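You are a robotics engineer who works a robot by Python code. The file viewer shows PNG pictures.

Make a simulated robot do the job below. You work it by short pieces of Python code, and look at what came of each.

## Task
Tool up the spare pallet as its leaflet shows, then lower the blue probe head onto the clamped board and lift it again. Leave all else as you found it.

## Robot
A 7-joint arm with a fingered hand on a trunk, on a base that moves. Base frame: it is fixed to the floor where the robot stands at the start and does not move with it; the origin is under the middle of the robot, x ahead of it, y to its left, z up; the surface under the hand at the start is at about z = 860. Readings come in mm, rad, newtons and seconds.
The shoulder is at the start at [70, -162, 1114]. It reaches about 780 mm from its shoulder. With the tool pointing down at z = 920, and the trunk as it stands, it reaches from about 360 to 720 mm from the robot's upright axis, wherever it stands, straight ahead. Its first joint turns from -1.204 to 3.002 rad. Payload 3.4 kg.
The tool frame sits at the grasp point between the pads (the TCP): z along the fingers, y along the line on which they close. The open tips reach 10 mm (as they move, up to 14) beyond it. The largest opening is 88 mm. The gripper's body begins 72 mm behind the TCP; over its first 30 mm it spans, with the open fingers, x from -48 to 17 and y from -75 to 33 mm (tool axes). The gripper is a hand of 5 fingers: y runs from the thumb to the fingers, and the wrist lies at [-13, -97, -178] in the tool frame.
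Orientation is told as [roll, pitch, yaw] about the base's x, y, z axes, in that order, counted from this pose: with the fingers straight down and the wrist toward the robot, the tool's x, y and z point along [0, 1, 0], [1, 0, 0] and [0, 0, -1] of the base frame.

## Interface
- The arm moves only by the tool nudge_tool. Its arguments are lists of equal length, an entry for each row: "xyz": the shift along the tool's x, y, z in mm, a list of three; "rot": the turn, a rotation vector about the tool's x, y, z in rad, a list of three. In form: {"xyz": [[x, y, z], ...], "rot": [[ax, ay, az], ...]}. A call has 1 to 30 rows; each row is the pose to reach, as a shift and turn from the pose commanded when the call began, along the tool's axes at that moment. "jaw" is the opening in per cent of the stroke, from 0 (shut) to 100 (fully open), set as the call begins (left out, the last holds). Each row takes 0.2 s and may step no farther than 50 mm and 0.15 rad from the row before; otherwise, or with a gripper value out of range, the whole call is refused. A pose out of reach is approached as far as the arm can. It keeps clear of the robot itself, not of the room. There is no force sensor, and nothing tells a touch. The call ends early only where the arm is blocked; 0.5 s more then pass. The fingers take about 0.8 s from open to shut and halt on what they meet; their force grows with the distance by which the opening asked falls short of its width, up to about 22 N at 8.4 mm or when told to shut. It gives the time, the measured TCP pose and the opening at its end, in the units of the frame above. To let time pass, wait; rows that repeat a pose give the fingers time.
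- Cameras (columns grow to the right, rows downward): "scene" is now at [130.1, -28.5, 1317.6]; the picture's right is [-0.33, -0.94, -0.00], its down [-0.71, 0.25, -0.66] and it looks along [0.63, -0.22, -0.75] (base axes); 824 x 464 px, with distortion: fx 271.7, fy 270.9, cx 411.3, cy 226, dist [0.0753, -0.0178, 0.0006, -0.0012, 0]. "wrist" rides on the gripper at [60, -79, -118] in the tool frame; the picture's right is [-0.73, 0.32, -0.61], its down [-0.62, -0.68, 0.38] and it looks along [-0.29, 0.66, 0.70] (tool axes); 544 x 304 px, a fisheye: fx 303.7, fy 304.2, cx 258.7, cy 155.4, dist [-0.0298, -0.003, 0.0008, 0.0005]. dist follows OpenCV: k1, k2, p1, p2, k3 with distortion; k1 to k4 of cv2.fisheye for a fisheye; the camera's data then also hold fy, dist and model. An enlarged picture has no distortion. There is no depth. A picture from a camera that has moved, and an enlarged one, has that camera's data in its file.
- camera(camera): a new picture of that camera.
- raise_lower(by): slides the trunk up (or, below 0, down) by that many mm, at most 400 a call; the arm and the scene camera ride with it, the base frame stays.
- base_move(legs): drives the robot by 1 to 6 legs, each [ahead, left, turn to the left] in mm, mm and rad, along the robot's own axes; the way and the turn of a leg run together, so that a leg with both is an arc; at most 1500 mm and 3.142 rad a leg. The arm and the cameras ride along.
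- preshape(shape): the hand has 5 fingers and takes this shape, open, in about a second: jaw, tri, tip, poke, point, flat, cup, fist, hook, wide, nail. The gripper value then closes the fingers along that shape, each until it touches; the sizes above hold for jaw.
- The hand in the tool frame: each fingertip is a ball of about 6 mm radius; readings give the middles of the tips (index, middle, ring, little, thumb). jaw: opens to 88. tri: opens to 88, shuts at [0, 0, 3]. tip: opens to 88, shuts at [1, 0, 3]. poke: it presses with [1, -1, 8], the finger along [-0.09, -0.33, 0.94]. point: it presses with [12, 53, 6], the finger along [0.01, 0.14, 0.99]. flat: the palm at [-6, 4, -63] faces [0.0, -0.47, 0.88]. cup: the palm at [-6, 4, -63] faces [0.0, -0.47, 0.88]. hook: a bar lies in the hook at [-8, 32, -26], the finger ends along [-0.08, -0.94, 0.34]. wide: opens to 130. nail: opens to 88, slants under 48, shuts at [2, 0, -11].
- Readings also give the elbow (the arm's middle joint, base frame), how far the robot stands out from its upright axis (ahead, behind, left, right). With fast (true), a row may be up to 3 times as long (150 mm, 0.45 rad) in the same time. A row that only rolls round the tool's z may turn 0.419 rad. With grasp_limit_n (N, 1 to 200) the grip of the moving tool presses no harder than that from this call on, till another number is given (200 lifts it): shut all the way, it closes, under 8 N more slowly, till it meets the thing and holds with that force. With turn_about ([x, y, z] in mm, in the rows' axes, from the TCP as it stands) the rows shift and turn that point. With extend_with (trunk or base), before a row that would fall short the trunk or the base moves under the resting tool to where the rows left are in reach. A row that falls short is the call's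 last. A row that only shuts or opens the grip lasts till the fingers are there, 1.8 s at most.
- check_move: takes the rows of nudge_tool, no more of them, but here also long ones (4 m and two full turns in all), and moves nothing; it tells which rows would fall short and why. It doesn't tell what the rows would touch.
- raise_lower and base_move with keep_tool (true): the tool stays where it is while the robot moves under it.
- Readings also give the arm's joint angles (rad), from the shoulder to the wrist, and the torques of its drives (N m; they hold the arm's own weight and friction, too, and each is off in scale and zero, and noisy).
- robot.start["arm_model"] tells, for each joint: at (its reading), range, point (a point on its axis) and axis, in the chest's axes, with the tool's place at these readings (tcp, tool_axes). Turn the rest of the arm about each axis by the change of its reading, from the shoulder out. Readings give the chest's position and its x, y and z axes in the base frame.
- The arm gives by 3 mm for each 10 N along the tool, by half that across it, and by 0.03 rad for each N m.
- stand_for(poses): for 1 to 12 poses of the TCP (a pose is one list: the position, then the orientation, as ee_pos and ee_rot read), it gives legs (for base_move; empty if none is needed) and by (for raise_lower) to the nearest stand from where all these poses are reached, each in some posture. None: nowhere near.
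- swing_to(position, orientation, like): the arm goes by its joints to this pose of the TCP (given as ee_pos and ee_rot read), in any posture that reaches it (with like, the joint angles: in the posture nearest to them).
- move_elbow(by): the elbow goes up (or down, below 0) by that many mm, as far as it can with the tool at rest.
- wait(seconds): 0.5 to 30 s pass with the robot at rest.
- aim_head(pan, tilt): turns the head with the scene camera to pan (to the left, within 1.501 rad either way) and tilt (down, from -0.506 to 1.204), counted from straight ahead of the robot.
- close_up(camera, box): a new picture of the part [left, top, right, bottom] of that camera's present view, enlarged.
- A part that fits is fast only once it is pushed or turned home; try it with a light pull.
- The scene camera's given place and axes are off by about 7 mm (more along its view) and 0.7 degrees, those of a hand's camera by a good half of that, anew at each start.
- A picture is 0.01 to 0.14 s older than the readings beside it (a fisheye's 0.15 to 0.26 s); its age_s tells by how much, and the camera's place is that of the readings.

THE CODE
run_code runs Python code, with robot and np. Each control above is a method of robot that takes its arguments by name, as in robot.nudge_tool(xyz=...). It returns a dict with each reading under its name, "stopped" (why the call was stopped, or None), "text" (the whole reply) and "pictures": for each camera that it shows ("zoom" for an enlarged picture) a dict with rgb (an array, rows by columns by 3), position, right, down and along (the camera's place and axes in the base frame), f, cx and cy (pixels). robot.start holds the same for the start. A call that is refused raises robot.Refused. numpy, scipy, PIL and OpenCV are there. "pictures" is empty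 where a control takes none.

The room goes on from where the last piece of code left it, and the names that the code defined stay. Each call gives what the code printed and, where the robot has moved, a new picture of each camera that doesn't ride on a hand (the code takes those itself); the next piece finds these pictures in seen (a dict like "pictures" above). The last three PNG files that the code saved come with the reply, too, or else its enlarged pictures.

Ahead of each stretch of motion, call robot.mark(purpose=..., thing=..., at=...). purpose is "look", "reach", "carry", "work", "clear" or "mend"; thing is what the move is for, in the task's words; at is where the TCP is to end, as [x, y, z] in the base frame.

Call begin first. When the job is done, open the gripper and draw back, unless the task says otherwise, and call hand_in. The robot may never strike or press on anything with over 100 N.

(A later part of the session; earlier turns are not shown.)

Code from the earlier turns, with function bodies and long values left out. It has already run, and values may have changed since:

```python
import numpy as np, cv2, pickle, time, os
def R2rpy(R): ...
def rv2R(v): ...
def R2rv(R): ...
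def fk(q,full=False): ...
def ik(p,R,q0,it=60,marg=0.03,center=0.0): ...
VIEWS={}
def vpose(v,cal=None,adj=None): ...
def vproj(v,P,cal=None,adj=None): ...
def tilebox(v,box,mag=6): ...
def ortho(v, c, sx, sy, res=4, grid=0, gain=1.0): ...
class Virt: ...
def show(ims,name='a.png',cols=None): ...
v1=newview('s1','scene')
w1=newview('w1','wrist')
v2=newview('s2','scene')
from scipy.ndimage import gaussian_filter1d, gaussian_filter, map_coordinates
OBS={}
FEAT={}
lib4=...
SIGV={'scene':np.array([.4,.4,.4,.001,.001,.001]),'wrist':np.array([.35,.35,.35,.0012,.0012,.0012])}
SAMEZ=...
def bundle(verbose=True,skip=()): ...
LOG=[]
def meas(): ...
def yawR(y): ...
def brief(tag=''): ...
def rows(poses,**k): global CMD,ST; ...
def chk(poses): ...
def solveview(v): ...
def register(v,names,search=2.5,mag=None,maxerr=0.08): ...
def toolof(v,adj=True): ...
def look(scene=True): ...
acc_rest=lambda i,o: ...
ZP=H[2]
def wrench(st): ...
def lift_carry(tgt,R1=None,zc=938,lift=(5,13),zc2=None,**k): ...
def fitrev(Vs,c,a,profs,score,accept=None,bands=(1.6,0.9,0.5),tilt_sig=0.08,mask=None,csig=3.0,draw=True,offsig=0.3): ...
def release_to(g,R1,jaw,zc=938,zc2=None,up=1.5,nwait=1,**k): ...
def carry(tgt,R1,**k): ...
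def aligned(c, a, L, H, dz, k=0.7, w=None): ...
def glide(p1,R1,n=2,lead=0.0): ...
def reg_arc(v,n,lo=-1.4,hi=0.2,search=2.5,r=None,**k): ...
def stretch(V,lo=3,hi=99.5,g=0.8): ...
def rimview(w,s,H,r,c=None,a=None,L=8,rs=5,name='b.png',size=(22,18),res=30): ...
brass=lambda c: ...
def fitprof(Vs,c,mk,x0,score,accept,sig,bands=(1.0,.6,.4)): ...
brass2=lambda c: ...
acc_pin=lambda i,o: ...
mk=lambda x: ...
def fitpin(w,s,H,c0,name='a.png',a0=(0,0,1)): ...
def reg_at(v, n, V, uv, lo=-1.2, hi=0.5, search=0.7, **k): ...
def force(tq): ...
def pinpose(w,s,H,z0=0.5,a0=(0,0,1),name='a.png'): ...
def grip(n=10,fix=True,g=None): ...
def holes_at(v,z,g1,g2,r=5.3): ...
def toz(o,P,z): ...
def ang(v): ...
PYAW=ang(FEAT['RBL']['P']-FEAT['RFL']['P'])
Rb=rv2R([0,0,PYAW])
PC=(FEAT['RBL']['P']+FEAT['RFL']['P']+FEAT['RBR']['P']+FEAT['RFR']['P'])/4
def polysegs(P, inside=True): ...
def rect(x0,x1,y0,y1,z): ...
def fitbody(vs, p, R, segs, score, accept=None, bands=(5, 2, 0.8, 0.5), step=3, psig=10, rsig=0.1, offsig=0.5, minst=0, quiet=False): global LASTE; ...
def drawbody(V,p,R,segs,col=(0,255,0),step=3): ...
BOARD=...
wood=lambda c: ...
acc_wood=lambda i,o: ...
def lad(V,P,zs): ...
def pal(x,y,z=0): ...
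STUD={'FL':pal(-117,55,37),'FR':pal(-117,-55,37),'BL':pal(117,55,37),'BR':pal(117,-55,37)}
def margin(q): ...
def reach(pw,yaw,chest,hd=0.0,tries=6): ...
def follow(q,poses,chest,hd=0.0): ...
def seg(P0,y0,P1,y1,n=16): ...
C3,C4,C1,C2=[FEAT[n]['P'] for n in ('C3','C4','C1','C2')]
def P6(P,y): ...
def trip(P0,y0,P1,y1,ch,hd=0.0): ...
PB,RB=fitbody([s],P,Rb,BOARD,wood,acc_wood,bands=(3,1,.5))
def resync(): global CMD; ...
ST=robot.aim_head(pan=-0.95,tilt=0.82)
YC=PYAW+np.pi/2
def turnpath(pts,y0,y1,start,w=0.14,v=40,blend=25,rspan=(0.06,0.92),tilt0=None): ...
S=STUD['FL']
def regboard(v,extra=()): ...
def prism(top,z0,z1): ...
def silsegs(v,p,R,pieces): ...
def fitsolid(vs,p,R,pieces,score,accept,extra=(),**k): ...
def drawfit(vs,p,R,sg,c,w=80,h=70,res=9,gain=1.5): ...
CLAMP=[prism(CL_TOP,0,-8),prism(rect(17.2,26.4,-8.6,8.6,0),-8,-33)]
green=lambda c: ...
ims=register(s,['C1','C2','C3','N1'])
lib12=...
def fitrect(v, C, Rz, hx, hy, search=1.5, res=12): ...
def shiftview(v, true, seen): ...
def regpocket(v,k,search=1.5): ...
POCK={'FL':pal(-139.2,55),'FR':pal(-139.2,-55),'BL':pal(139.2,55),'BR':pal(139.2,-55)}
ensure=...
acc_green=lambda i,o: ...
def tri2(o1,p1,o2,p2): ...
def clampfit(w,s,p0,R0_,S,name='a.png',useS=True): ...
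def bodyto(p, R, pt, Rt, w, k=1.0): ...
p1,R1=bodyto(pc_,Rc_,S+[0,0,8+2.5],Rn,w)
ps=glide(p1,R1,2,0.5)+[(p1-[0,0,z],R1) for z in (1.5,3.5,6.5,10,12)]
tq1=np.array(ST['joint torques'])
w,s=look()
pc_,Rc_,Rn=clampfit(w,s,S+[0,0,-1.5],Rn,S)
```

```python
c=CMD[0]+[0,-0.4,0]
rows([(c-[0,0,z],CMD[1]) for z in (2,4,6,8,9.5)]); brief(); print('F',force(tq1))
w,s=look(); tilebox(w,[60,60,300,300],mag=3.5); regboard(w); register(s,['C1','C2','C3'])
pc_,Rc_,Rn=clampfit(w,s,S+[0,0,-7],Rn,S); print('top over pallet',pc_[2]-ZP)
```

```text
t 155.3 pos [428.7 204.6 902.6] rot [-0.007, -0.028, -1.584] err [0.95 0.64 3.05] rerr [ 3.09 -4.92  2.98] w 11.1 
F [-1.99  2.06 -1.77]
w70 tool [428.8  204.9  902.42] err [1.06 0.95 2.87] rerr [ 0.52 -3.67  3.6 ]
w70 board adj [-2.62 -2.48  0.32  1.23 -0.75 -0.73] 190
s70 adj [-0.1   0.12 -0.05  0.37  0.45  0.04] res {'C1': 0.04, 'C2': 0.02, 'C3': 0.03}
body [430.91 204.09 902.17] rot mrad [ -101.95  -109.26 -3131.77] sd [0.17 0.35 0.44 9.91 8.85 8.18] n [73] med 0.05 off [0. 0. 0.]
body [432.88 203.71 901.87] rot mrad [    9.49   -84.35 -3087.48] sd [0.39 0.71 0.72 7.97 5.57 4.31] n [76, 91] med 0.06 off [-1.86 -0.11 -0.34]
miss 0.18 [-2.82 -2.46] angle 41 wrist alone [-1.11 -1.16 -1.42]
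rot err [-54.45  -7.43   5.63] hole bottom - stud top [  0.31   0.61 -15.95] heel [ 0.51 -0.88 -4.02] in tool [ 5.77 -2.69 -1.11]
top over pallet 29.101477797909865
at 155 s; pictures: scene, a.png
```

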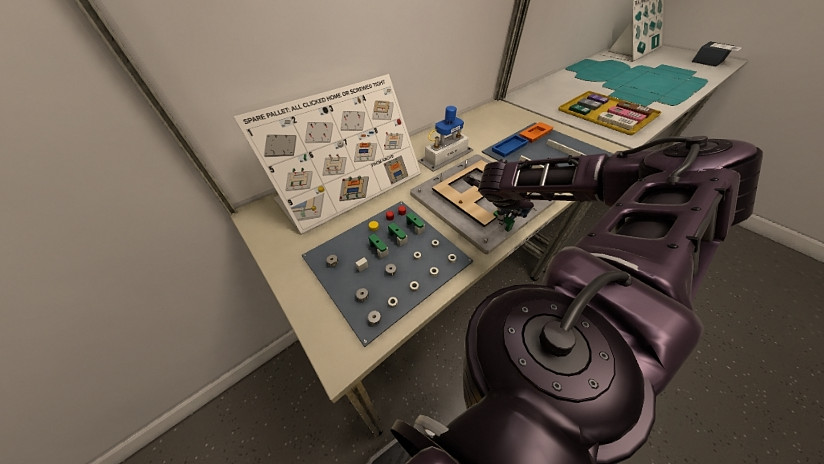

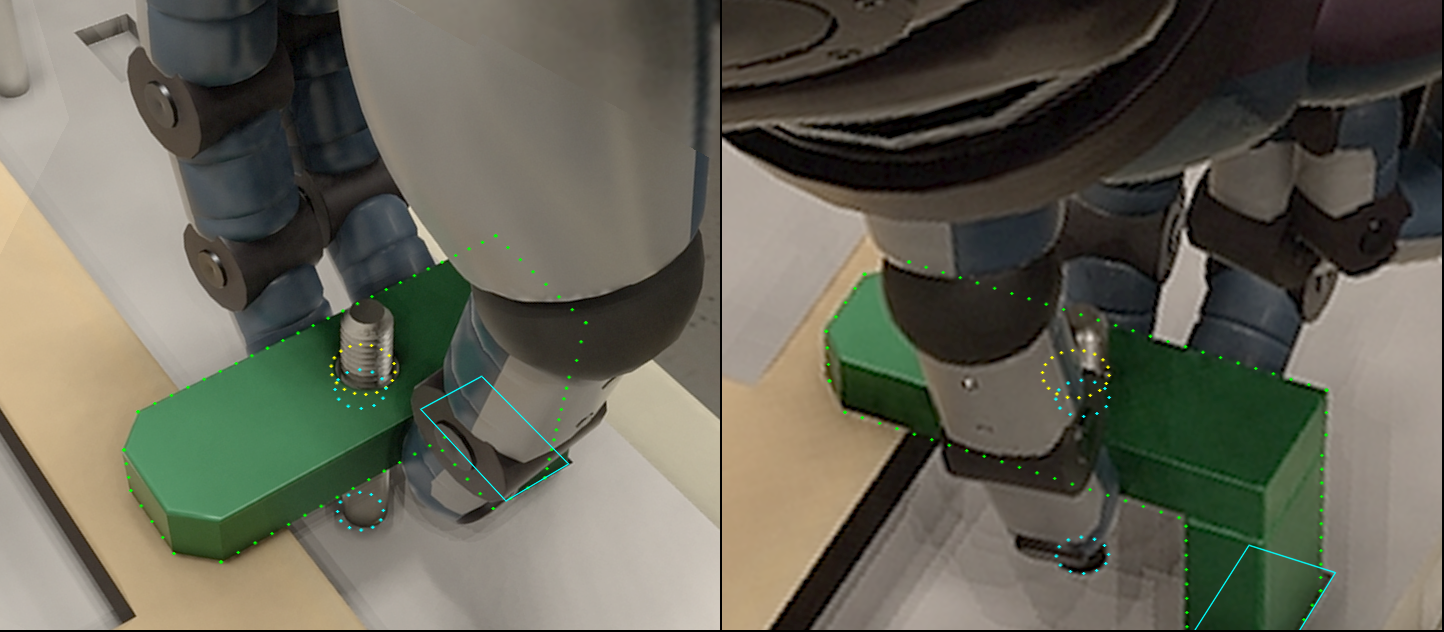

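```python
OFF_F=(p1-(S+[0,0,10.5]),CMD[1].copy()); print(OFF_F[0],R2rpy(OFF_F[1]))
C=FEAT['C3']['P']; g=C+Rb@[5,0,-1.6]; c=CMD[0].copy()
robot.mark(purpose='reach',thing='second green clamp',at=g.tolist())
ps=[(c+[0,0,1.5],CMD[1]),(c+[0,0,2.5],CMD[1]),(c+[0,0,10],CMD[1])]
ps+=turnpath([[c[0],c[1],945],[g[0],g[1],940],g],YC-np.pi-0.06,YC,ps[-1],rspan=(0.03,0.92),w=0.145); print(len(ps))
def run(ps,**k):
    t=chk(ps if len(ps)<=30 else ps[::2]+[ps[-1]])
    if not t.startswith('every row'): print(t); raise RuntimeError('reach')
    if len(ps)>30:
        rows(ps[:len(ps)-30],**k); rows(ps[len(ps)-30:])
    else: rows(ps,**k)
run(ps,jaw=38); brief(); print(ST['joint angles'])
w,s=look(); ims=register(s,['C1','C2','N1'])+register(w,['C3'],search=4); show(ims,'b.png')
print('tool-g',toolof(w)[0]-g)
ensure(s,[STUD['FL']-[0,0,15]],40); show([Virt(s,STUD['FL']-[0,0,15],90,70,9,1.4)])
```

```text
[-4.03  0.15 -1.  ] [-0.01 -0.03 -1.59]
29
would fall short: row 27, 28, 29 (row 27: joint 1, 2 at its end (1 is at the shoulder); short by 10.0 mm and 2.321 rad; another posture of the arm reaches the last pose; with extend_with the robot looks for a place from which the rows are in reach)
fingertips at the last pose, as now bent (base frame): [[561.0, 522.0, 892.0], [576.0, 524.0, 893.0], [591.0, 509.0, 951.0], [601.0, 508.0, 955.0], [570.0, 498.0, 893.0]]
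Traceback (most recent call last):
  File "code101", line 13, in <module>
    run(ps,jaw=38); brief(); print(ST['joint angles'])
    ~~~^^^^^^^^^^^
  File "code101", line 9, in run
    if not t.startswith('every row'): print(t); raise RuntimeError('reach')
                                                ^^^^^^^^^^^^^^^^^^^^^^^^^^^
RuntimeError: reach
at 155 s; pictures: scene
```

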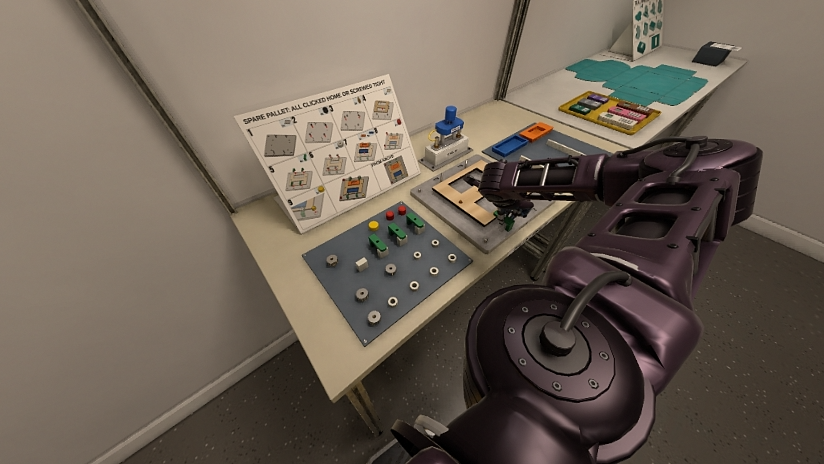

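```python
def relrows(poses):
    p0,Rc=CMD; xyz=[]; rot=[]; prev=np.zeros(3)
    for p,R in poses:
        xyz.append((Rc.T@(np.array(p,float)-p0)).round(3).tolist()); r=R2rv(Rc.T@R); n=np.linalg.norm(r)
        if n>1e-6:
            alt=r/n*(n-2*np.pi)
            if np.linalg.norm(alt-prev)<np.linalg.norm(r-prev): r=alt
        rot.append(r.round(5).tolist()); prev=r
    return xyz,rot
def rows(poses,**k):
    global ST,CMD
    xyz,rot=relrows(poses)
    ST=robot.nudge_tool(xyz=xyz,rot=rot,**k); CMD=(np.array(poses[-1][0],float),poses[-1][1])
    LOG.append((CMD,{a:b for a,b in ST.items() if a!='pictures'}))
    if ST['stopped'] or 'short' in ST['text']: print('!!',ST['text'])
    return ST
def chk(poses):
    xyz,rot=relrows(poses); return robot.check_move(xyz=xyz,rot=rot)['text']
run(ps,jaw=38); brief(); print(ST['joint angles'])
w,s=look(); ims=register(s,['C1','C2','N1'])+register(w,['C3'],search=4); show(ims,'b.png')
print('tool-g',toolof(w)[0]-g)
ensure(s,[STUD['FL']-[0,0,15]],40); show([Virt(s,STUD['FL']-[0,0,15],90,70,9,1.4)])
```

```text
t 161.4 pos [570.4 511.1 894.7] rot [0.001, 0.005, 1.618] err [ 0.93 -0.32 -0.83] rerr [-5.04  0.76 -0.13] w 32.1 
[0.991, 1.297, -1.286, 1.388, 2.14, -1.134, -1.487]
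w71 tool [571.74 510.93 894.58] err [ 2.27 -0.49 -0.95] rerr [-4.93 -2.21  1.44]
s71 adj [-0.08  0.09 -0.1   0.35  0.51  0.16] res {'C1': 0.03, 'C2': 0.04}
w71 adj [-0.72  3.29  1.31  0.49  0.04  0.22] res {'C3': 0.03}
tool-g [1.52 2.87 0.4 ]
at 161 s; pictures: scene, b.png, a.png
```

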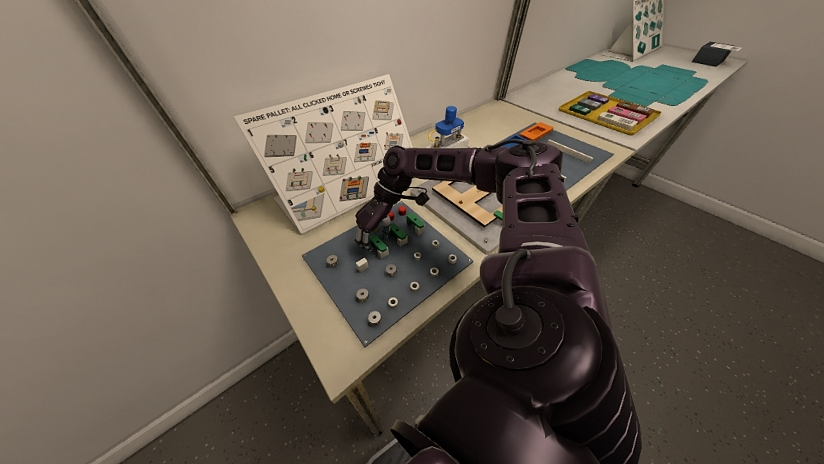

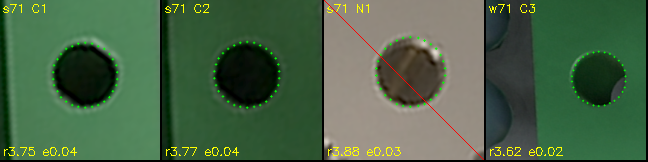

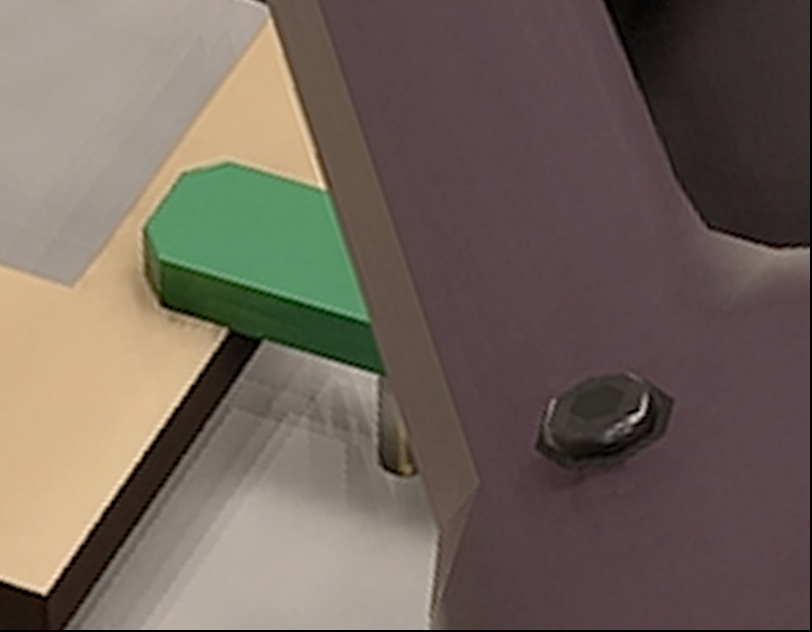

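```python
BPTS={'Ba':[-81.1,65.5,0],'Bb':[-24.1,65.5,0],'Bc':[-81.1,-65.5,0],'Bd':[-24.1,-65.5,0],'Be':[-100,110,0],'Bf':[81.1,65.5,0],'Bg':[81.1,-65.5,0],'Bh':[100,110,0]}
for n,P in BPTS.items(): FEAT[n]=dict(P=PB+RB@P,r=1,grp='board')
SAMEZ.append(list(BPTS))
def boardobs(v,names,p=None,R=None,sig=0.15):
    p=PB if p is None else p; R=RB if R is None else R
    for n in names: OBS[(v['name'],n)]=dict(n=vproj(v,p+R@BPTS[n])[0],sig=sig)
boardobs(VIEWS['s65'],BPTS)
for n in ('w68','w69','w70'):
    v=VIEWS[n]; regboard(v); boardobs(v,['Ba','Bb','Bc','Bd','Be'])
for n in ('s68','s70'):
    v=VIEWS[n]; v['adj'][:]=0; solveview(v)
v=VIEWS['s68']; e0=ensure; ensure=lambda *a,**k:None
c,im=fitrect(v,POCK['FL'],Rb,5.4,9.5,1.2); FEAT['QFL']=dict(P=POCK['FL'].copy(),r=1,grp='pallet'); OBS[('s68','QFL')]=dict(n=vproj(v,c)[0],sig=0.2)
for k in POCK:
    FEAT['Q'+k]=dict(P=POCK[k].copy(),r=1,grp='pallet')
    for v in (v1,v2,w1):
        if k=='BR' and v is v1: continue
        c,im=fitrect(v,POCK[k],Rb,5.4,9.5,1.0); OBS[(v['name'],'Q'+k)]=dict(n=vproj(v,c)[0],sig=0.2)
ensure=e0; SAMEZ[0]+=['Q'+k for k in POCK]
SIGV['scene']=np.array([.15,.15,.15,.0004,.0004,.0004])
P_old={n:F['P'].copy() for n,F in FEAT.items()}
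t0=time.time(); bundle(False); print(time.time()-t0)
for n in ('RFL','RBR','C1','N2','Ba','Bg','QFL'): print(n,FEAT[n]['P'],FEAT[n]['P']-P_old[n],FEAT[n]['sd'])
A=np.array([v['adj'] for n,v in VIEWS.items() if v['cam']=='wrist' and any(k[0]==n for k in OBS)]); print(A.mean(0),A.std(0))
for n in ('w67','w68','w69','w70','w71','s1','s2','s61','s65','s68'): print(n,VIEWS[n]['adj']*[1,1,1,1e3,1e3,1e3])
```

```text
w68 board adj [-2.63 -3.06  0.57  1.41 -0.01 -1.17] 207
w69 board adj [-2.66 -1.51  2.1   0.29 -1.47  0.63] 194
w70 board adj [-2.62 -2.48  0.32  1.23 -0.75 -0.73] 190
s68 adj [-0.11  0.14 -0.04  0.39  0.46  0.08] res {'C1': 0.05, 'C2': 0.03, 'C3': 0.04}
s70 adj [-0.1   0.12 -0.05  0.37  0.45  0.04] res {'C1': 0.04, 'C2': 0.02, 'C3': 0.03}
cost 41.1 scene [-3.5  -0.2   6.58 -2.61 -7.62 -7.3 ] [0.36 1.51 1.57 0.51 0.56 0.52]
wrist [-1.1   7.08 -3.28 -3.43 -0.93 -6.35] [1.32 0.81 1.53 1.21 1.27 1.04]
83.77963590621948
RFL [472.49 238.85 872.43] [ 0.43 -0.38 -2.12] [0.24 0.23 2.08]
RBR [630.99  70.54 872.42] [ 0.56  0.17 -2.13] [0.35 0.3  2.08]
C1 [570.17 390.77 894.87] [ 0.01 -0.4  -2.25] [0.22 0.23 2.13]
N2 [414.17 613.14 877.35] [-0.2  -1.02 -2.25] [0.29 0.34 2.15]
Ba [468.31 215.39 892.48] [ 1.47 -1.01 -3.7 ] [0.48 0.4  2.25]
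Bg [637.26  92.78 892.48] [ 1.94 -0.8  -3.51] [0.81 0.67 2.25]
QFL [410.28 202.78 872.41] [ 0.68 -0.38 -2.14] [0.27 0.26 2.08]
[-0.37 -0.41 -0.01 -0.    0.    0.  ] [0.65 0.99 0.61 0.   0.   0.  ]
w67 [-0.96  0.72  0.15  0.14  0.14  0.16]
w68 [-0.68 -2.66 -0.33 -0.07  0.15 -0.57]
w69 [-0.32 -1.15  1.25 -0.54 -0.01  0.49]
w70 [-0.46 -2.06 -0.6  -0.02  0.02 -0.34]
w71 [-1.12  2.23  0.84  0.39  0.12  0.24]
s1 [ 0.07 -0.05 -0.04 -0.22 -0.05 -0.4 ]
s2 [-0.01  0.01  0.01 -0.03 -0.05 -0.01]
s61 [ 0.    0.05  0.02  0.15 -0.06  0.09]
s65 [ 0.    0.07 -0.    0.19 -0.01  0.18]
s68 [-0.04  0.02 -0.01  0.02  0.17 -0.04]
at 161 s; pictures: none, as the robot has not moved
```

```python
exec(lib4.replace("out+= [x[:6]/SIGC['scene'],x[6:12]/SIGC['wrist']]","out+= [x[:6]/SIGC['scene'],x[6:12]/SIGC['wrist'],[(x[fi['RFL']+2]-874.5)/0.6]]\n        if 'Ba' in fi: out.append([(x[fi['Ba']+2]-x[fi['RFL']+2]-21.0)/0.1])"))
keep={'s1','s2','s3','s24','s28','s61','s65','s67','s68'}
skip=[n for n,v in VIEWS.items() if v['cam']=='scene' and n not in keep]
t0=time.time(); bundle(False,skip=skip); print(time.time()-t0)
def derive():
    global ZP,PC,PYAW,Rb,STUD,POCK,YC
    ZP=FEAT['RFL']['P'][2]; F=lambda n:FEAT[n]['P']
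    PC=(F('RBL')+F('RFL')+F('RBR')+F('RFR'))/4; PYAW=ang(F('RBL')-F('RFL')+F('RBR')-F('RFR'))/2+(ang(F('RBL')-F('RBR')+F('RFL')-F('RFR'))-np.pi/2)/2; Rb=rv2R([0,0,PYAW]); YC=PYAW+np.pi/2
    sc=np.linalg.norm(F('RBL')-F('RFR'))/np.hypot(150,176)
    STUD={k:pal(a*117.1*sc,b*55*sc,37) for k,(a,b) in dict(FL=(-1,1),FR=(-1,-1),BL=(1,1),BR=(1,-1)).items()}
    POCK={k:F('Q'+k).copy() for k in STUD}
    print('ZP',ZP,'PC',PC,'yaw',PYAW,'scale',sc,{k:Rb.T@(POCK[k]-PC) for k in POCK})
derive()
sa,sb=VIEWS['s65'],VIEWS['s68']
PB,RB=fitbody([sa],PC+[0,0,21],Rb,BOARD,wood,acc_wood,bands=(2,1,.5),psig=(3,3,0.01),rsig=(.0002,.0002,.05)); print(PB-PC)
for n in ('w67','w68','w69','w70','w71','s1','s2','s61','s65','s68'): print(n,VIEWS[n]['adj']*[1,1,1,1e3,1e3,1e3])
print({n:FEAT[n]['P'] for n in ('C1','C2','C3')}, toolof(w)[0], meas()[0])
```

```text
cost 88.5 scene [-4.68 -1.99  5.99 -2.27 -7.04 -6.65] [0.44 0.62 0.6  0.84 0.76 0.65]
wrist [ 0.71  5.94 -4.43 -2.84 -1.52 -5.16] [0.46 0.36 0.49 1.14 1.34 1.12]
11.760997772216797
ZP 874.4332695144041 PC [552.7  155.48 874.43] yaw 0.0482788804908888 scale 1.0001340017967169 {'FL': array([-138.87,   54.93,   -0.25]), 'FR': array([-138.94,  -55.02,   -0.12]), 'BL': array([138.98,  55.01,   0.02]), 'BR': array([138.93, -54.9 ,   0.06])}
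body [553.   155.43 895.42] rot mrad [ 0.21  0.22 50.92] sd [0.04 0.04 0.01 0.18 0.18 0.34] n [454] med 0.06 off []
[ 0.3  -0.06 21.  ]
w67 [ 0.    0.31  0.23  0.66 -0.13  0.16]
w68 [-0.19 -0.85 -0.2  -0.13  0.46 -0.7 ]
w69 [ 0.04  0.39  1.02 -1.08 -0.21  0.64]
w70 [-0.02 -0.4  -0.37  0.38  0.1  -0.37]
w71 [-0.11  1.76  0.65  1.93 -0.13  0.56]
s1 [ 0.58 -0.12 -0.08 -0.66 -0.56 -0.59]
s2 [ 0.06 -0.11 -0.02 -0.13 -0.43 -0.02]
s61 [-0.11  0.25  0.14  0.53  0.09  0.21]
s65 [-0.07  0.33  0.06  0.49  0.13  0.3 ]
s68 [-0.08  0.26  0.06  0.61  0.16  0.11]
{'C1': array([571.27, 391.5 , 896.9 ]), 'C2': array([568.33, 451.38, 896.93]), 'C3': array([565.44, 511.25, 896.91])} [571.59 512.95 895.4 ] [570.4 511.1 894.7]
at 161 s; pictures: none, as the robot has not moved
```

```python
rows([CMD],jaw=0,grasp_limit_n=12); brief(); print(ST['fingertips'])
S=STUD['FR']; tgt=S+Rb@[-5,0.3,8+4-1.2]
c=CMD[0].copy(); ps=[(c+[0,0,5],CMD[1]),(c+[0,0,16],CMD[1])]
ps+=turnpath([[c[0],c[1],955],[tgt[0],tgt[1],955],tgt],YC,YC-np.pi-0.03,ps[-1],rspan=(0.05,0.93)); print(len(ps))
robot.mark(purpose='carry',thing='second green clamp to the front right stud',at=(S+Rb@[-5,0,-8]).tolist())
run(ps); brief(); print(ST['fingertips'],ST['joint angles'])
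w,s=look(); tilebox(w,[0,20,300,300],mag=3.5); regboard(w); register(s,['C1','C2']); show([regpocket(w,'FR',1.2),regpocket(s,'FR',1.2)],'b.png')
pc_,Rc_,Rn=clampfit(w,s,toolof(w)[0]+toolof(w)[1]@[5.5,-2,-1],rv2R([0,0,PYAW+np.pi]),S)
```

```text
t 162.8 pos [570.4 511.1 895. ] rot [-0.001, 0.006, 1.616] err [ 0.93 -0.32 -0.53] rerr [-5.95 -1.28 -2.13] w 11.2 
[[8.3, 10.7, 4.2], [-8.2, 11.4, 2.8], [-21.4, -5.0, -49.9], [-29.9, -7.1, -53.4], [-0.9, -14.6, 1.8]]
29
 t 169.1 pos [435.1  96.9 922.3] rot [0.003, 0.001, -1.548] err [1.73 1.95 0.07] rerr [ 1.06 -2.98  4.52] w 10.4 
[[7.5, 10.0, 3.9], [-7.0, 10.7, 3.2], [-20.7, -3.7, -54.7], [-30.5, -5.4, -59.9], [-0.4, -15.1, 3.2]] [0.796, 1.829, -1.534, 1.299, 1.185, -0.86, 1.703]
w72 tool [434.63  95.87 921.87] err [ 1.26  0.93 -0.36] rerr [ 2.11 -0.32  5.39]
w72 board adj [ 1.05 -0.11  0.37  0.47 -0.31 -1.06] 140
s72 adj [-0.02  0.15 -0.07  0.58  0.22  0.34] res {'C1': 0.01, 'C2': 0.03}
w72 local shift [ 0.28 -0.08 -0.08]
s72 local shift [-0.31 -0.26  0.16]
body [441.06  96.25 922.21] rot mrad [ -119.33    58.07 -3089.45] sd [0.15 0.3  0.42 9.02 7.81 7.28] n [86] med 0.04 off [0. 0. 0.]
body [441.64  95.38 922.57] rot mrad [ -112.83    78.59 -3076.61] sd [0.32 0.74 0.62 6.03 3.98 3.79] n [81, 112] med 0.05 off [-0.46  0.87 -0.12]
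miss 0.50 [-0.73 -1.28] angle 40 wrist alone [-0.26 -0.24 -0.96]
rot err [49.25 74.47 13.68] hole bottom - stud top [2.34 1.99 3.77] heel [ 0.55  2.87 17.45] in tool [ 5.42 -0.57 -1.06]
at 169 s; pictures: scene, b.png, a.png
```

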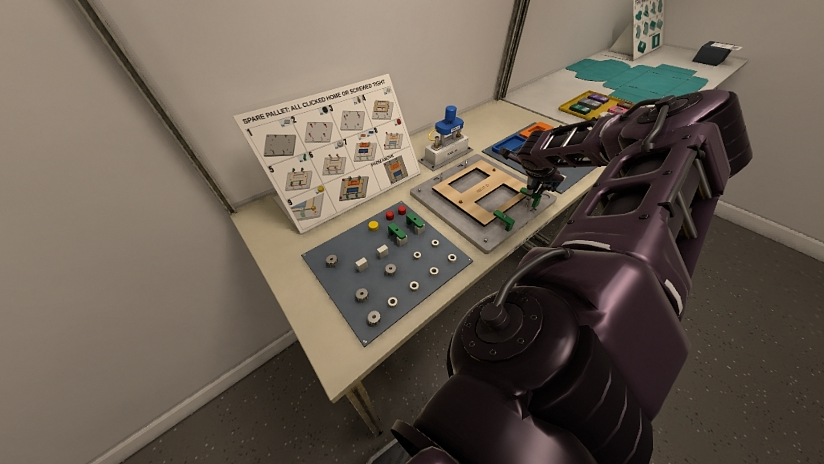

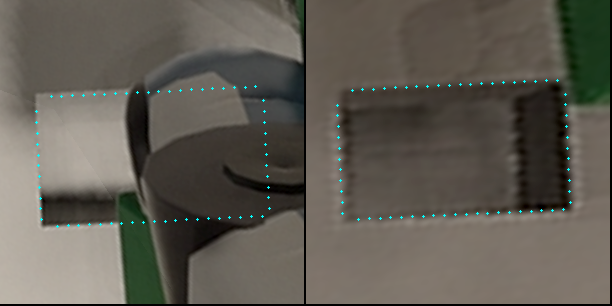

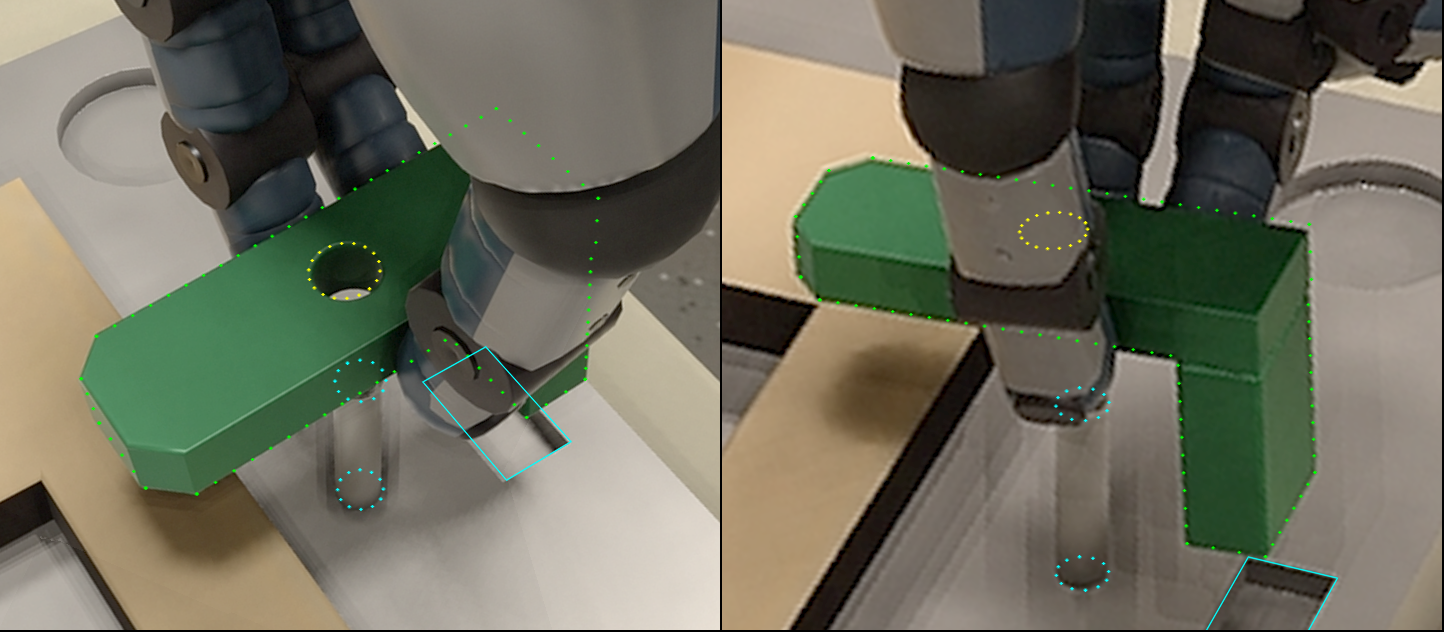

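```python
p1,R1=bodyto(pc_,Rc_,S+[0,0,8+2.5],Rn,w)
ps=glide(p1,R1,3,0.4)+[(p1-[0,0,z],R1) for z in (1.5,3.5,6.5,9)]
tq1=np.array(ST['joint torques'])
run(ps); brief(); print('F',force(tq1))
w,s=look(); tilebox(w,[0,20,300,300],mag=3.5); regboard(w); register(s,['C1','C2']); show([regpocket(s,'FR',1.0)],'b.png')
pc_,Rc_,Rn=clampfit(w,s,toolof(w)[0]+toolof(w)[1]@[5.4,-0.6,-1],Rn,S)
```

```text
t 170.9 pos [431.6  93.2 913.2] rot [0.073, -0.052, -1.569] err [ 1.09 -0.16  1.58] rerr [-1.95  0.96 -0.99] w 10.0 
F [-1.23 -0.41 -1.74]
w73 tool [432.19  94.17 912.41] err [1.68 0.82 0.79] rerr [-2.93  0.34 -2.13]
w73 board adj [ 0.51 -0.21  1.93  0.71  1.06  0.23] 137
s73 adj [-0.01  0.16 -0.08  0.62  0.23  0.4 ] res {'C1': 0.01, 'C2': 0.02}
s73 local shift [-0.31 -0.17  0.06]
body [437.27  94.74 914.75] rot mrad [   16.07   -41.53 -3075.78] sd [0.14 0.31 0.41 8.3  7.48 7.55] n [82] med 0.04 off [0. 0. 0.]
body [437.75  94.86 914.37] rot mrad [   14.84   -36.   -3070.85] sd [0.35 0.78 0.65 6.09 4.15 4.  ] n [78, 103] med 0.06 off [-0.41 -0.06  0.54]
miss 0.52 [-0.19 -0.56] angle 37 wrist alone [-0.21 -0.35 -0.13]
rot err [-23.19 -10.22  22.23] hole bottom - stud top [-0.81  0.02 -4.55] heel [-0.52 -1.05  7.27] in tool [ 4.92 -1.02 -0.25]
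at 171 s; pictures: scene, b.png, a.png
```

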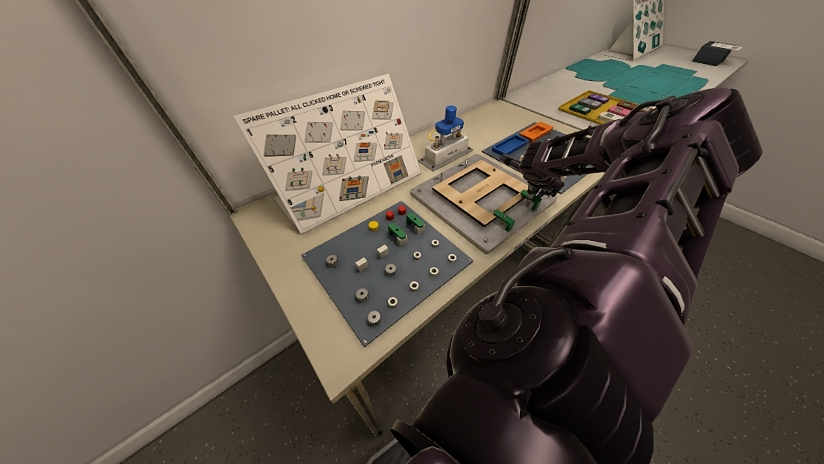

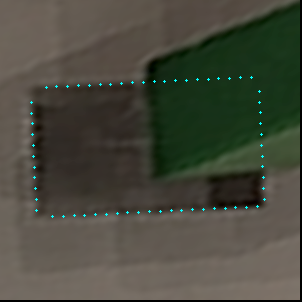

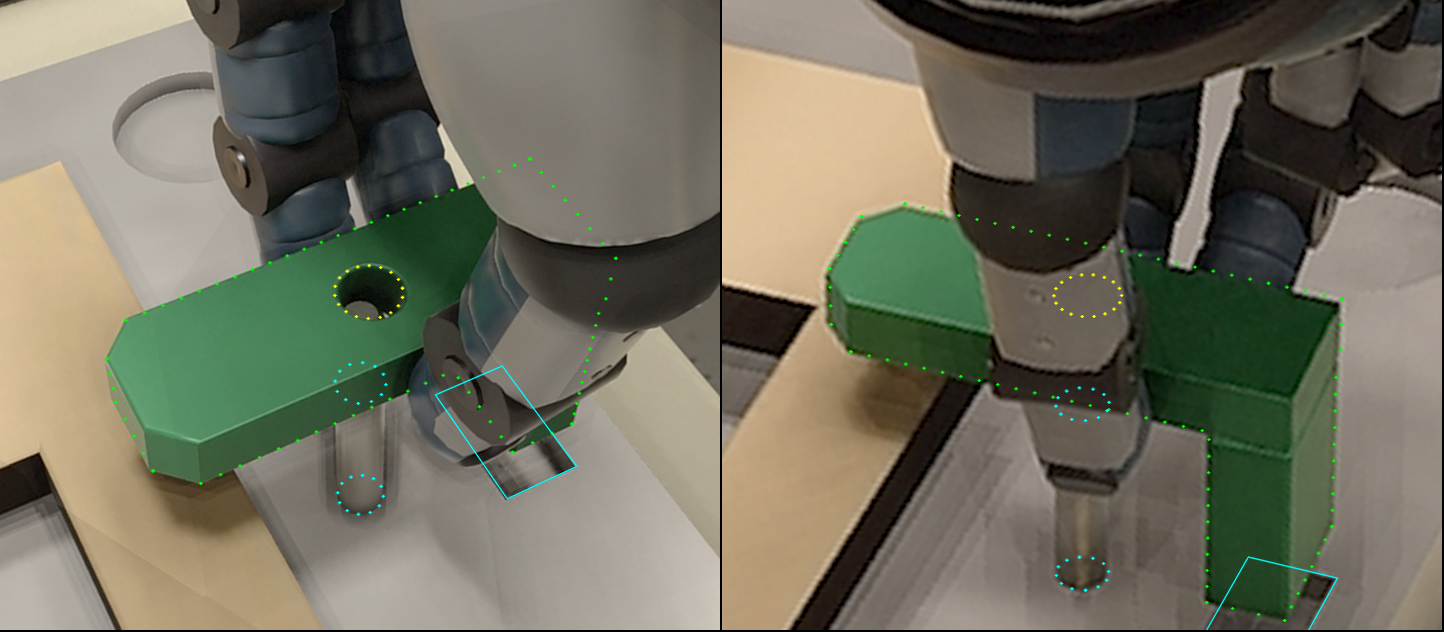

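```python
p1,R1=bodyto(pc_,Rc_,np.array([S[0]-0.1,S[1]+0.1,pc_[2]-2.5]),Rn,w)
dz=pc_[2]-2.5-(ZP+29)
rows(glide(p1,R1,1)+[(p1-[0,0,z],R1) for z in (2.5,4.5,6.5,dz,dz+2)]); brief(); print('F',force(tq1))
w,s=look(); tilebox(w,[0,20,300,300],mag=3.5); regboard(w); register(s,['C1','C2']); s['adj'][:3]+=[-.3,-.2,.1]
pc_,Rc_,Rn=clampfit(w,s,S+[0,0,-7.5],Rn,S); print('top over pallet',pc_[2]-ZP)
```

```text
t 172.3 pos [431.6  93.8 902. ] rot [0.064, -0.032, -1.589] err [0.32 0.43 3.8 ] rerr [-5.07 -0.36  0.9 ] w 10.0 
F [-1.42  0.37 -6.53]
w74 tool [432.13  93.48 901.48] err [0.85 0.11 3.27] rerr [-2.73 -1.8   0.86]
w74 board adj [ 0.99 -0.04 -0.07  1.62  1.08 -0.79] 127
s74 adj [-0.02  0.15 -0.06  0.56  0.21  0.29] res {'C1': 0.02, 'C2': 0.03}
body [437.82  94.9  903.08] rot mrad [  -98.23    27.25 -3131.79] sd [ 0.19  0.5   0.82 27.61 22.07 16.54] n [74] med 0.07 off [0. 0. 0.]
body [437.39  95.67 903.99] rot mrad [  -13.13    91.3  -3092.11] sd [ 0.48  1.05  0.91 12.73  5.94  5.5 ] n [68, 87] med 0.08 off [ 0.52 -0.67 -0.46]
miss 0.02 [0.41 1.26] angle 38 wrist alone [ 0.03  0.14 -0.13]
rot err [58.8   9.91 -0.15] hole bottom - stud top [ -0.67   0.34 -16.2 ] heel [-0.91  1.81 -4.  ] in tool [ 4.96 -1.12 -1.6 ]
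top over pallet 28.777631720163185
at 172 s; pictures: scene, a.png
```

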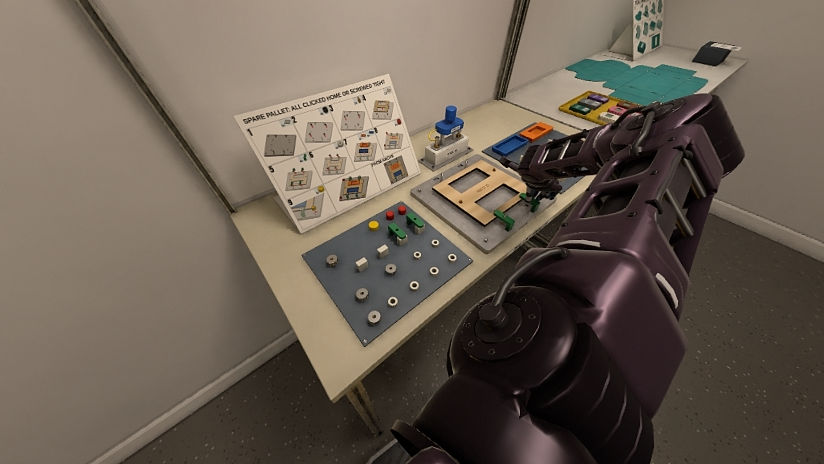

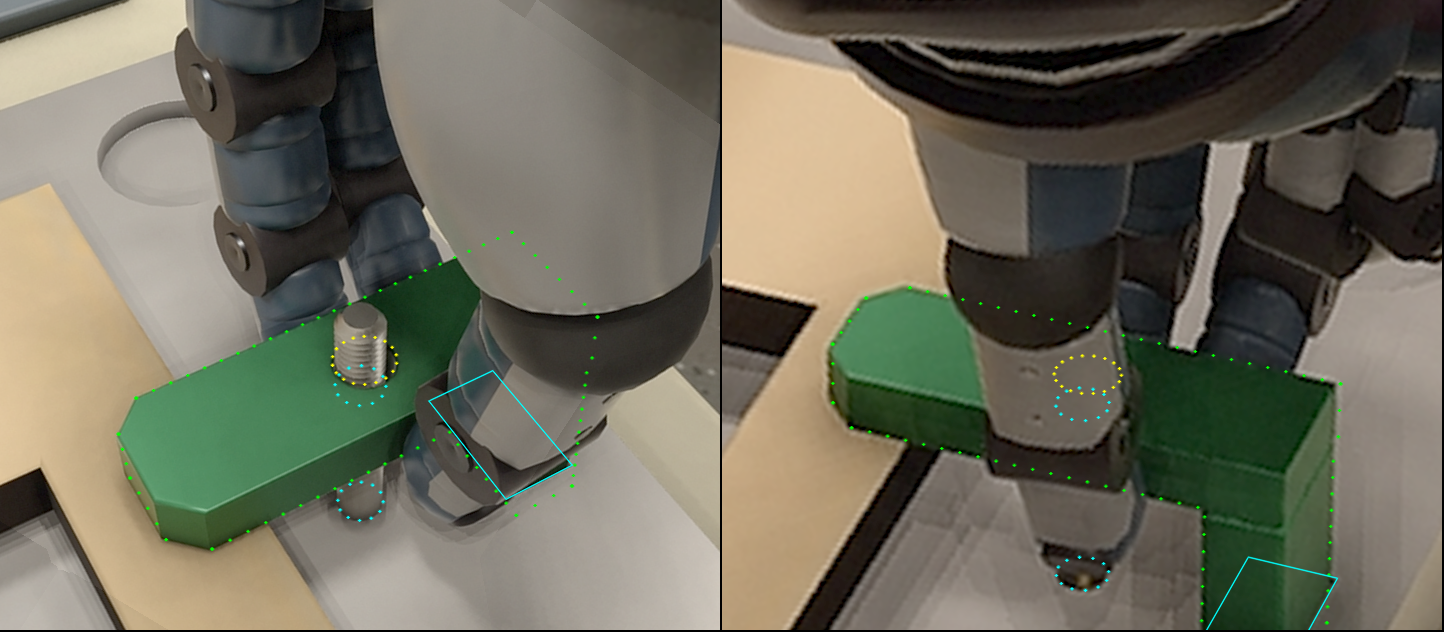

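```python
def yrange(P,ch,hd,y0=0.6,step=0.15,marg=0.05):
    Rz=rv2R([0,0,-hd]); p=Rz@(P-ch); q,e,er=ik(p,Rz@yawR(y0),[1.8,.9,-2,1.8,1.5,-.7,0],center=.3,marg=marg)
    if e>1 or er>.01: return (0,0)
    out=[]
    for sg in(-1,1):
        qq=q.copy(); y=y0
        while abs(y-y0)<4:
            q2,e,er=ik(p,Rz@yawR(y+sg*step),qq,it=22,center=.25,marg=marg)
            if e>1 or er>.01 or np.abs(q2-qq).max()>0.6: break
            qq=q2; y+=sg*step
        out.append(round(y,2))
    return tuple(out)
t0=time.time()
for hd in (0,0.35):
  for x,y in ((90,250),(90,310),(90,370)):
    for z in (1200,1280):
        ch=np.array([x,y,z],float)
        print(hd,ch,trip(C2,1.62,STUD['BL'],1.62,ch,hd),trip(C1,1.62,STUD['BR'],1.62,ch,hd),{k:yrange(P+[0,0,2],ch,hd) for k,P in STUD.items()},'N4',yrange(FEAT['N4']['P'],ch,hd,1.0),'N2',yrange(FEAT['N2']['P'],ch,hd,1.2))
print(time.time()-t0)
```

```text
0 [  90.  250. 1200.] 0.33 0.19 {'FL': (0, 0), 'FR': (0, 0), 'BL': (-1.35, 1.8), 'BR': (-1.5, 1.8)} N4 (0, 0) N2 (0, 0)
0 [  90.  250. 1280.] 0.28 0.15 {'FL': (0.3, 4.65), 'FR': (-0.0, 4.65), 'BL': (-1.35, 1.65), 'BR': (-1.65, 1.65)} N4 (0, 0) N2 (0, 0)
0 [  90.  310. 1200.] 0.28 0.08 {'FL': (0, 0), 'FR': (0.45, 3.9), 'BL': (-1.35, 1.8), 'BR': (-1.5, 1.65)} N4 (0, 0) N2 (0.75, 2.1)
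0 [  90.  310. 1280.] 0.27   -  {'FL': (0.15, 4.65), 'FR': (-0.15, 4.5), 'BL': (-1.5, 1.65), 'BR': (-1.65, 1.5)} N4 (0, 0) N2 (0.75, 1.8)
0 [  90.  370. 1200.] 0.20   -  {'FL': (0, 0), 'FR': (-0.0, 2.85), 'BL': (-1.5, 1.8), 'BR': (-1.65, 1.35)} N4 (0.25, 1.45) N2 (0.45, 2.7)
0 [  90.  370. 1280.] 0.18   -  {'FL': (-0.0, 4.65), 'FR': (-0.45, 4.05), 'BL': (-1.65, 1.65), 'BR': (-1.8, 1.2)} N4 (0.55, 1.15) N2 (0.45, 2.55)
0.35 [  90.  250. 1200.] 0.33 0.25 {'FL': (0, 0), 'FR': (0, 0), 'BL': (-1.35, 2.25), 'BR': (-1.35, 2.1)} N4 (0.4, 1.3) N2 (0.45, 2.55)
0.35 [  90.  250. 1280.] 0.37 0.35 {'FL': (0, 0), 'FR': (0.45, 1.05), 'BL': (-1.5, 2.25), 'BR': (-1.8, 1.95)} N4 (0, 0) N2 (0.45, 2.4)
0.35 [  90.  310. 1200.] 0.28 0.19 {'FL': (0, 0), 'FR': (0, 0), 'BL': (-1.35, 2.25), 'BR': (-1.35, 1.8)} N4 (-0.2, 1.9) N2 (0.15, 3.15)
0.35 [  90.  310. 1280.] 0.39 0.24 {'FL': (0, 0), 'FR': (-0.0, 3.9), 'BL': (-1.65, 2.1), 'BR': (-1.95, 1.8)} N4 (-0.05, 1.6) N2 (0.15, 2.85)
0.35 [  90.  370. 1200.] 0.29 0.06 {'FL': (0, 0), 'FR': (0.3, 0.6), 'BL': (-1.35, 2.1), 'BR': (-1.35, 1.5)} N4 (-0.65, 2.2) N2 (-0.15, 3.6)
0.35 [  90.  370. 1280.] 0.35 0.06 {'FL': (0.45, 1.05), 'FR': (-0.6, 2.7), 'BL': (-1.8, 1.95), 'BR': (-1.95, 1.5)} N4 (-0.5, 1.9) N2 (-0.0, 3.45)
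13.922698974609375
at 172 s; pictures: none, as the robot has not moved
```

```python
for hd in (0.1,0.25):
  for x,y,z in ((85,315,1270),(85,340,1270),(60,300,1250),(85,330,1310)):
        ch=np.array([x,y,z],float)
        print(hd,ch,trip(C2,1.62,STUD['BL'],1.62,ch,hd),trip(C1,1.62,STUD['BR'],1.62,ch,hd),{k:yrange(P+[0,0,2],ch,hd,1.8 if k[0]=='F' else .3) for k,P in STUD.items()},'N4',yrange(FEAT['N4']['P'],ch,hd,1.0),'N2',yrange(FEAT['N2']['P'],ch,hd,1.2))
```

```text
0.1 [  85.  315. 1270.] 0.31 0.05 {'FL': (0.3, 4.95), 'FR': (-0.15, 4.2), 'BL': (-1.5, 1.8), 'BR': (-1.8, 1.5)} N4 (0, 0) N2 (0.45, 2.25)
0.1 [  85.  340. 1270.] 0.28   -  {'FL': (0.3, 4.65), 'FR': (-0.3, 4.05), 'BL': (-1.65, 1.8), 'BR': (-1.8, 1.5)} N4 (0.55, 1.15) N2 (0.45, 2.55)
0.1 [  60.  300. 1250.] 0.22   -  {'FL': (0.3, 4.8), 'FR': (-0.15, 4.2), 'BL': (-1.35, 1.65), 'BR': (-1.65, 1.5)} N4 (0, 0) N2 (0.45, 2.1)
0.1 [  85.  330. 1310.] 0.27   -  {'FL': (0.15, 4.8), 'FR': (-0.3, 4.35), 'BL': (-1.65, 1.65), 'BR': (-1.8, 1.35)} N4 (0, 0) N2 (0.45, 2.25)
0.25 [  85.  315. 1270.] 0.37 0.17 {'FL': (0.6, 4.65), 'FR': (1.05, 3.9), 'BL': (-1.65, 1.95), 'BR': (-1.8, 1.65)} N4 (0.25, 1.3) N2 (0.3, 2.7)
0.25 [  85.  340. 1270.] 0.34 0.10 {'FL': (0.6, 4.5), 'FR': (1.05, 3.75), 'BL': (-1.65, 1.95), 'BR': (-1.8, 1.65)} N4 (-0.05, 1.6) N2 (0.15, 3.0)
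0.25 [  60.  300. 1250.] 0.31 0.07 {'FL': (0.6, 4.8), 'FR': (0.0, 3.75), 'BL': (-1.5, 1.8), 'BR': (-1.65, 1.5)} N4 (0.55, 1.0) N2 (0.3, 2.55)
0.25 [  85.  330. 1310.] 0.36 0.02 {'FL': (0.0, 4.65), 'FR': (1.05, 4.2), 'BL': (-1.8, 1.95), 'BR': (-1.95, 1.5)} N4 (0.25, 1.3) N2 (0.15, 2.7)
at 172 s; pictures: none, as the robot has not moved
```

```python
C=FEAT['C2']['P']; g=C+Rb@[5,0,-1.3]; c=CMD[0].copy()
robot.mark(purpose='reach',thing='third green clamp',at=g.tolist())
ps=[(c+[0,0,2.5],CMD[1]),(c+[0,0,3.5],CMD[1]),(c+[0,0,11],CMD[1])]
ps+=turnpath([[c[0],c[1],950],[g[0],g[1],945]],YC-np.pi-0.06,YC,ps[-1],rspan=(0.03,1.0),w=0.145); print(len(ps))
run(ps,jaw=38); brief(); print(ST['joint angles'])
ST=robot.base_move(legs=[[-82.6,-407.8,-0.044]],keep_tool=True); print(ST['text'])
ST=robot.raise_lower(by=70,keep_tool=True); print(ST['text'])
ST=robot.aim_head(pan=-0.45,tilt=0.95)
resync()
```

```text
28
 t 179.0 pos [573.9 452.  945.7] rot [-0.001, 0.006, 1.615] err [0.57 0.38 0.7 ] rerr [-5.95 -1.28 -4.07] w 34.3 
[-0.922, 2.262, -0.225, 1.281, 0.281, 1.082, 0.824]
t: 185.0
ee_pos: [573.0, 454.0, 946.5]
ee_rot: [0.001, 0.002, 1.62]
width: 34.3
shape: tri
fingertips: [[8.0, 22.8, 3.7], [-6.5, 23.3, 3.4], [-21.0, -5.1, -47.8], [-31.0, -6.4, -51.4], [0.0, -22.5, 1.8]]
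joint angles: [-1.049, 2.573, 0.374, 1.742, 0.091, 0.422, 1.407]
joint torques: [12.06, 0.91, 2.5, -1.08, 0.15, -0.04, -0.25]
elbow: [465.0, 236.0, 1317.9]
trunk travel left (down, up): [-694.0, 246.0]
robot x, y, heading: [73.6, 458.8, 0.267]
stands out: [533.0, 261.0, 261.0, 395.0]
chest position: [77.8, 457.3, 1208.4]
chest axes: [[0.9652, 0.2615, -0.001], [-0.2615, 0.9652, 0.0013], [0.0013, -0.001, 1.0]]
head pan, tilt: [-0.949, 0.822]
cut short: leg 1
t: 186.3
ee_pos: [571.9, 453.9, 944.1]
ee_rot: [0.001, 0.002, 1.62]
width: 34.3
shape: tri
fingertips: [[8.0, 22.8, 3.7], [-6.5, 23.3, 3.4], [-21.0, -5.1, -47.8], [-31.0, -6.4, -51.4], [0.0, -22.5, 1.8]]
joint angles: [-1.152, 2.555, 0.419, 1.703, 0.058, 0.387, 1.391]
joint torques: [12.32, 0.93, 2.49, -0.66, 0.12, -0.08, -0.16]
elbow: [469.5, 233.8, 1323.3]
out of reach, approached as far as the arm can: row 1
trunk travel left (down, up): [-726.0, 214.0]
robot x, y, heading: [73.7, 458.9, 0.267]
stands out: [533.0, 261.0, 261.0, 399.0]
chest position: [78.4, 456.8, 1238.6]
chest axes: [[0.9652, 0.2615, -0.0009], [-0.2615, 0.9652, 0.0017], [0.0013, -0.0014, 1.0]]
head pan, tilt: [-0.949, 0.822]
w75 tool [573.64 453.42 943.45] err [ 1.84 -0.48 -0.95] rerr [ 0.49 -1.3  -0.66]
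CMD [572.72 453.66 943.93] [0.   0.   1.62]
at 188 s; pictures: scene
```

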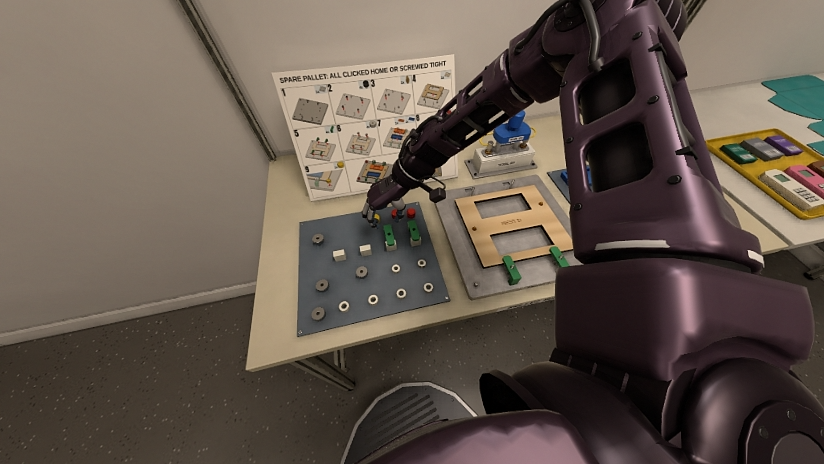

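```python
qn=np.array(ST['joint angles'])
def toworld(p,ch,hd): return ch+rv2R([0,0,hd])@p
ch=np.array([85,320,1270.]); hd=0.25; Rz=rv2R([0,0,-hd])
print('after plain base move',toworld(fk(qn)[0],ch,hd))
for P,y in ((np.array([540,440,1010.]),1.62),(np.array([500,420,1020.]),1.3)):
    for q0 in ([1.5,.8,-2,1.8,1.8,-.7,-1],[1.2,1.0,-1.5,1.6,0.3,0.3,1.2],[1.5,.6,-2.2,1.6,0,0.3,1.5]):
        q,e,er=ik(Rz@(P-ch),Rz@yawR(y),q0,center=.15); print(P,q,round(e,2))
        tr=np.array([toworld(fk(qn+(q-qn)*u)[0],ch,hd) for u in np.linspace(0,1,9)]); el=np.array([toworld(fk(qn+(q-qn)*u,True)[2][3],ch,hd) for u in np.linspace(0,1,9)])
        print(tr.round().T); print('elbow',el.min(0).round(),el.max(0).round())
```

```text
after plain base move [579.43 309.21 979.2 ]
[ 540.  440. 1010.] [ 1.54  0.61 -1.82  1.76  1.69 -0.69 -0.31] 0.04
[[ 579.  666.  681.  662.  647.  643.  628.  588.  540.]
 [ 309.  171.   45.  -18.   10.  120.  263.  382.  440.]
 [ 979. 1052. 1085. 1055.  992.  947.  948.  979. 1010.]]
elbow [ 292. -112. 1170.] [ 491.   99. 1395.]
[ 540.  440. 1010.] [ 1.99  0.33 -2.51  1.76 -0.28  0.22  2.  ] 0.0
[[ 579.  636.  615.  586.  577.  567.  536.  510.  540.]
 [ 309.  139.   33.   35.  136.  282.  404.  459.  440.]
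 [ 979. 1041. 1045.  995.  950.  950.  976.  993. 1010.]]
elbow [ 289. -112. 1172.] [ 490.  168. 1397.]
[ 540.  440. 1010.] [ 1.99  0.33 -2.52  1.76 -0.26  0.22  1.97] 0.0
[[ 579.  636.  615.  586.  577.  567.  535.  509.  540.]
 [ 309.  138.   33.   35.  137.  283.  405.  460.  440.]
 [ 979. 1041. 1045.  994.  950.  950.  977.  993. 1010.]]
elbow [ 289. -112. 1172.] [ 490.  169. 1397.]
[ 500.  420. 1020.] [ 1.59  0.71 -1.86  2.1   1.11 -0.73  0.54] 0.02
[[ 579.  650.  658.  640.  625.  616.  592.  545.  500.]
 [ 309.  179.   72.   27.   62.  163.  288.  385.  420.]
 [ 979. 1046. 1076. 1056. 1010.  982.  987. 1007. 1020.]]
elbow [ 289. -113. 1186.] [ 481.   87. 1398.]
[ 500.  420. 1020.] [ 2.07  0.41 -2.52  2.1   0.61 -0.25  1.36] 0.02
[[ 579.  637.  622.  598.  588.  569.  522.  480.  500.]
 [ 309.  151.   54.   59.  159.  302.  417.  459.  420.]
 [ 979. 1045. 1056. 1017.  983.  990. 1016. 1021. 1020.]]
elbow [ 287. -111. 1186.] [ 484.  144. 1401.]
[ 500.  420. 1020.] [ 2.06  0.42 -2.5   2.1   0.65 -0.26  1.32] 0.02
[[ 579.  637.  623.  599.  589.  571.  525.  482.  500.]
 [ 309.  152.   55.   58.  157.  298.  415.  458.  420.]
 [ 979. 1045. 1057. 1018.  984.  990. 1016. 1021. 1020.]]
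elbow [ 287. -111. 1187.] [ 483.  142. 1401.]
at 188 s; pictures: none, as the robot has not moved
```

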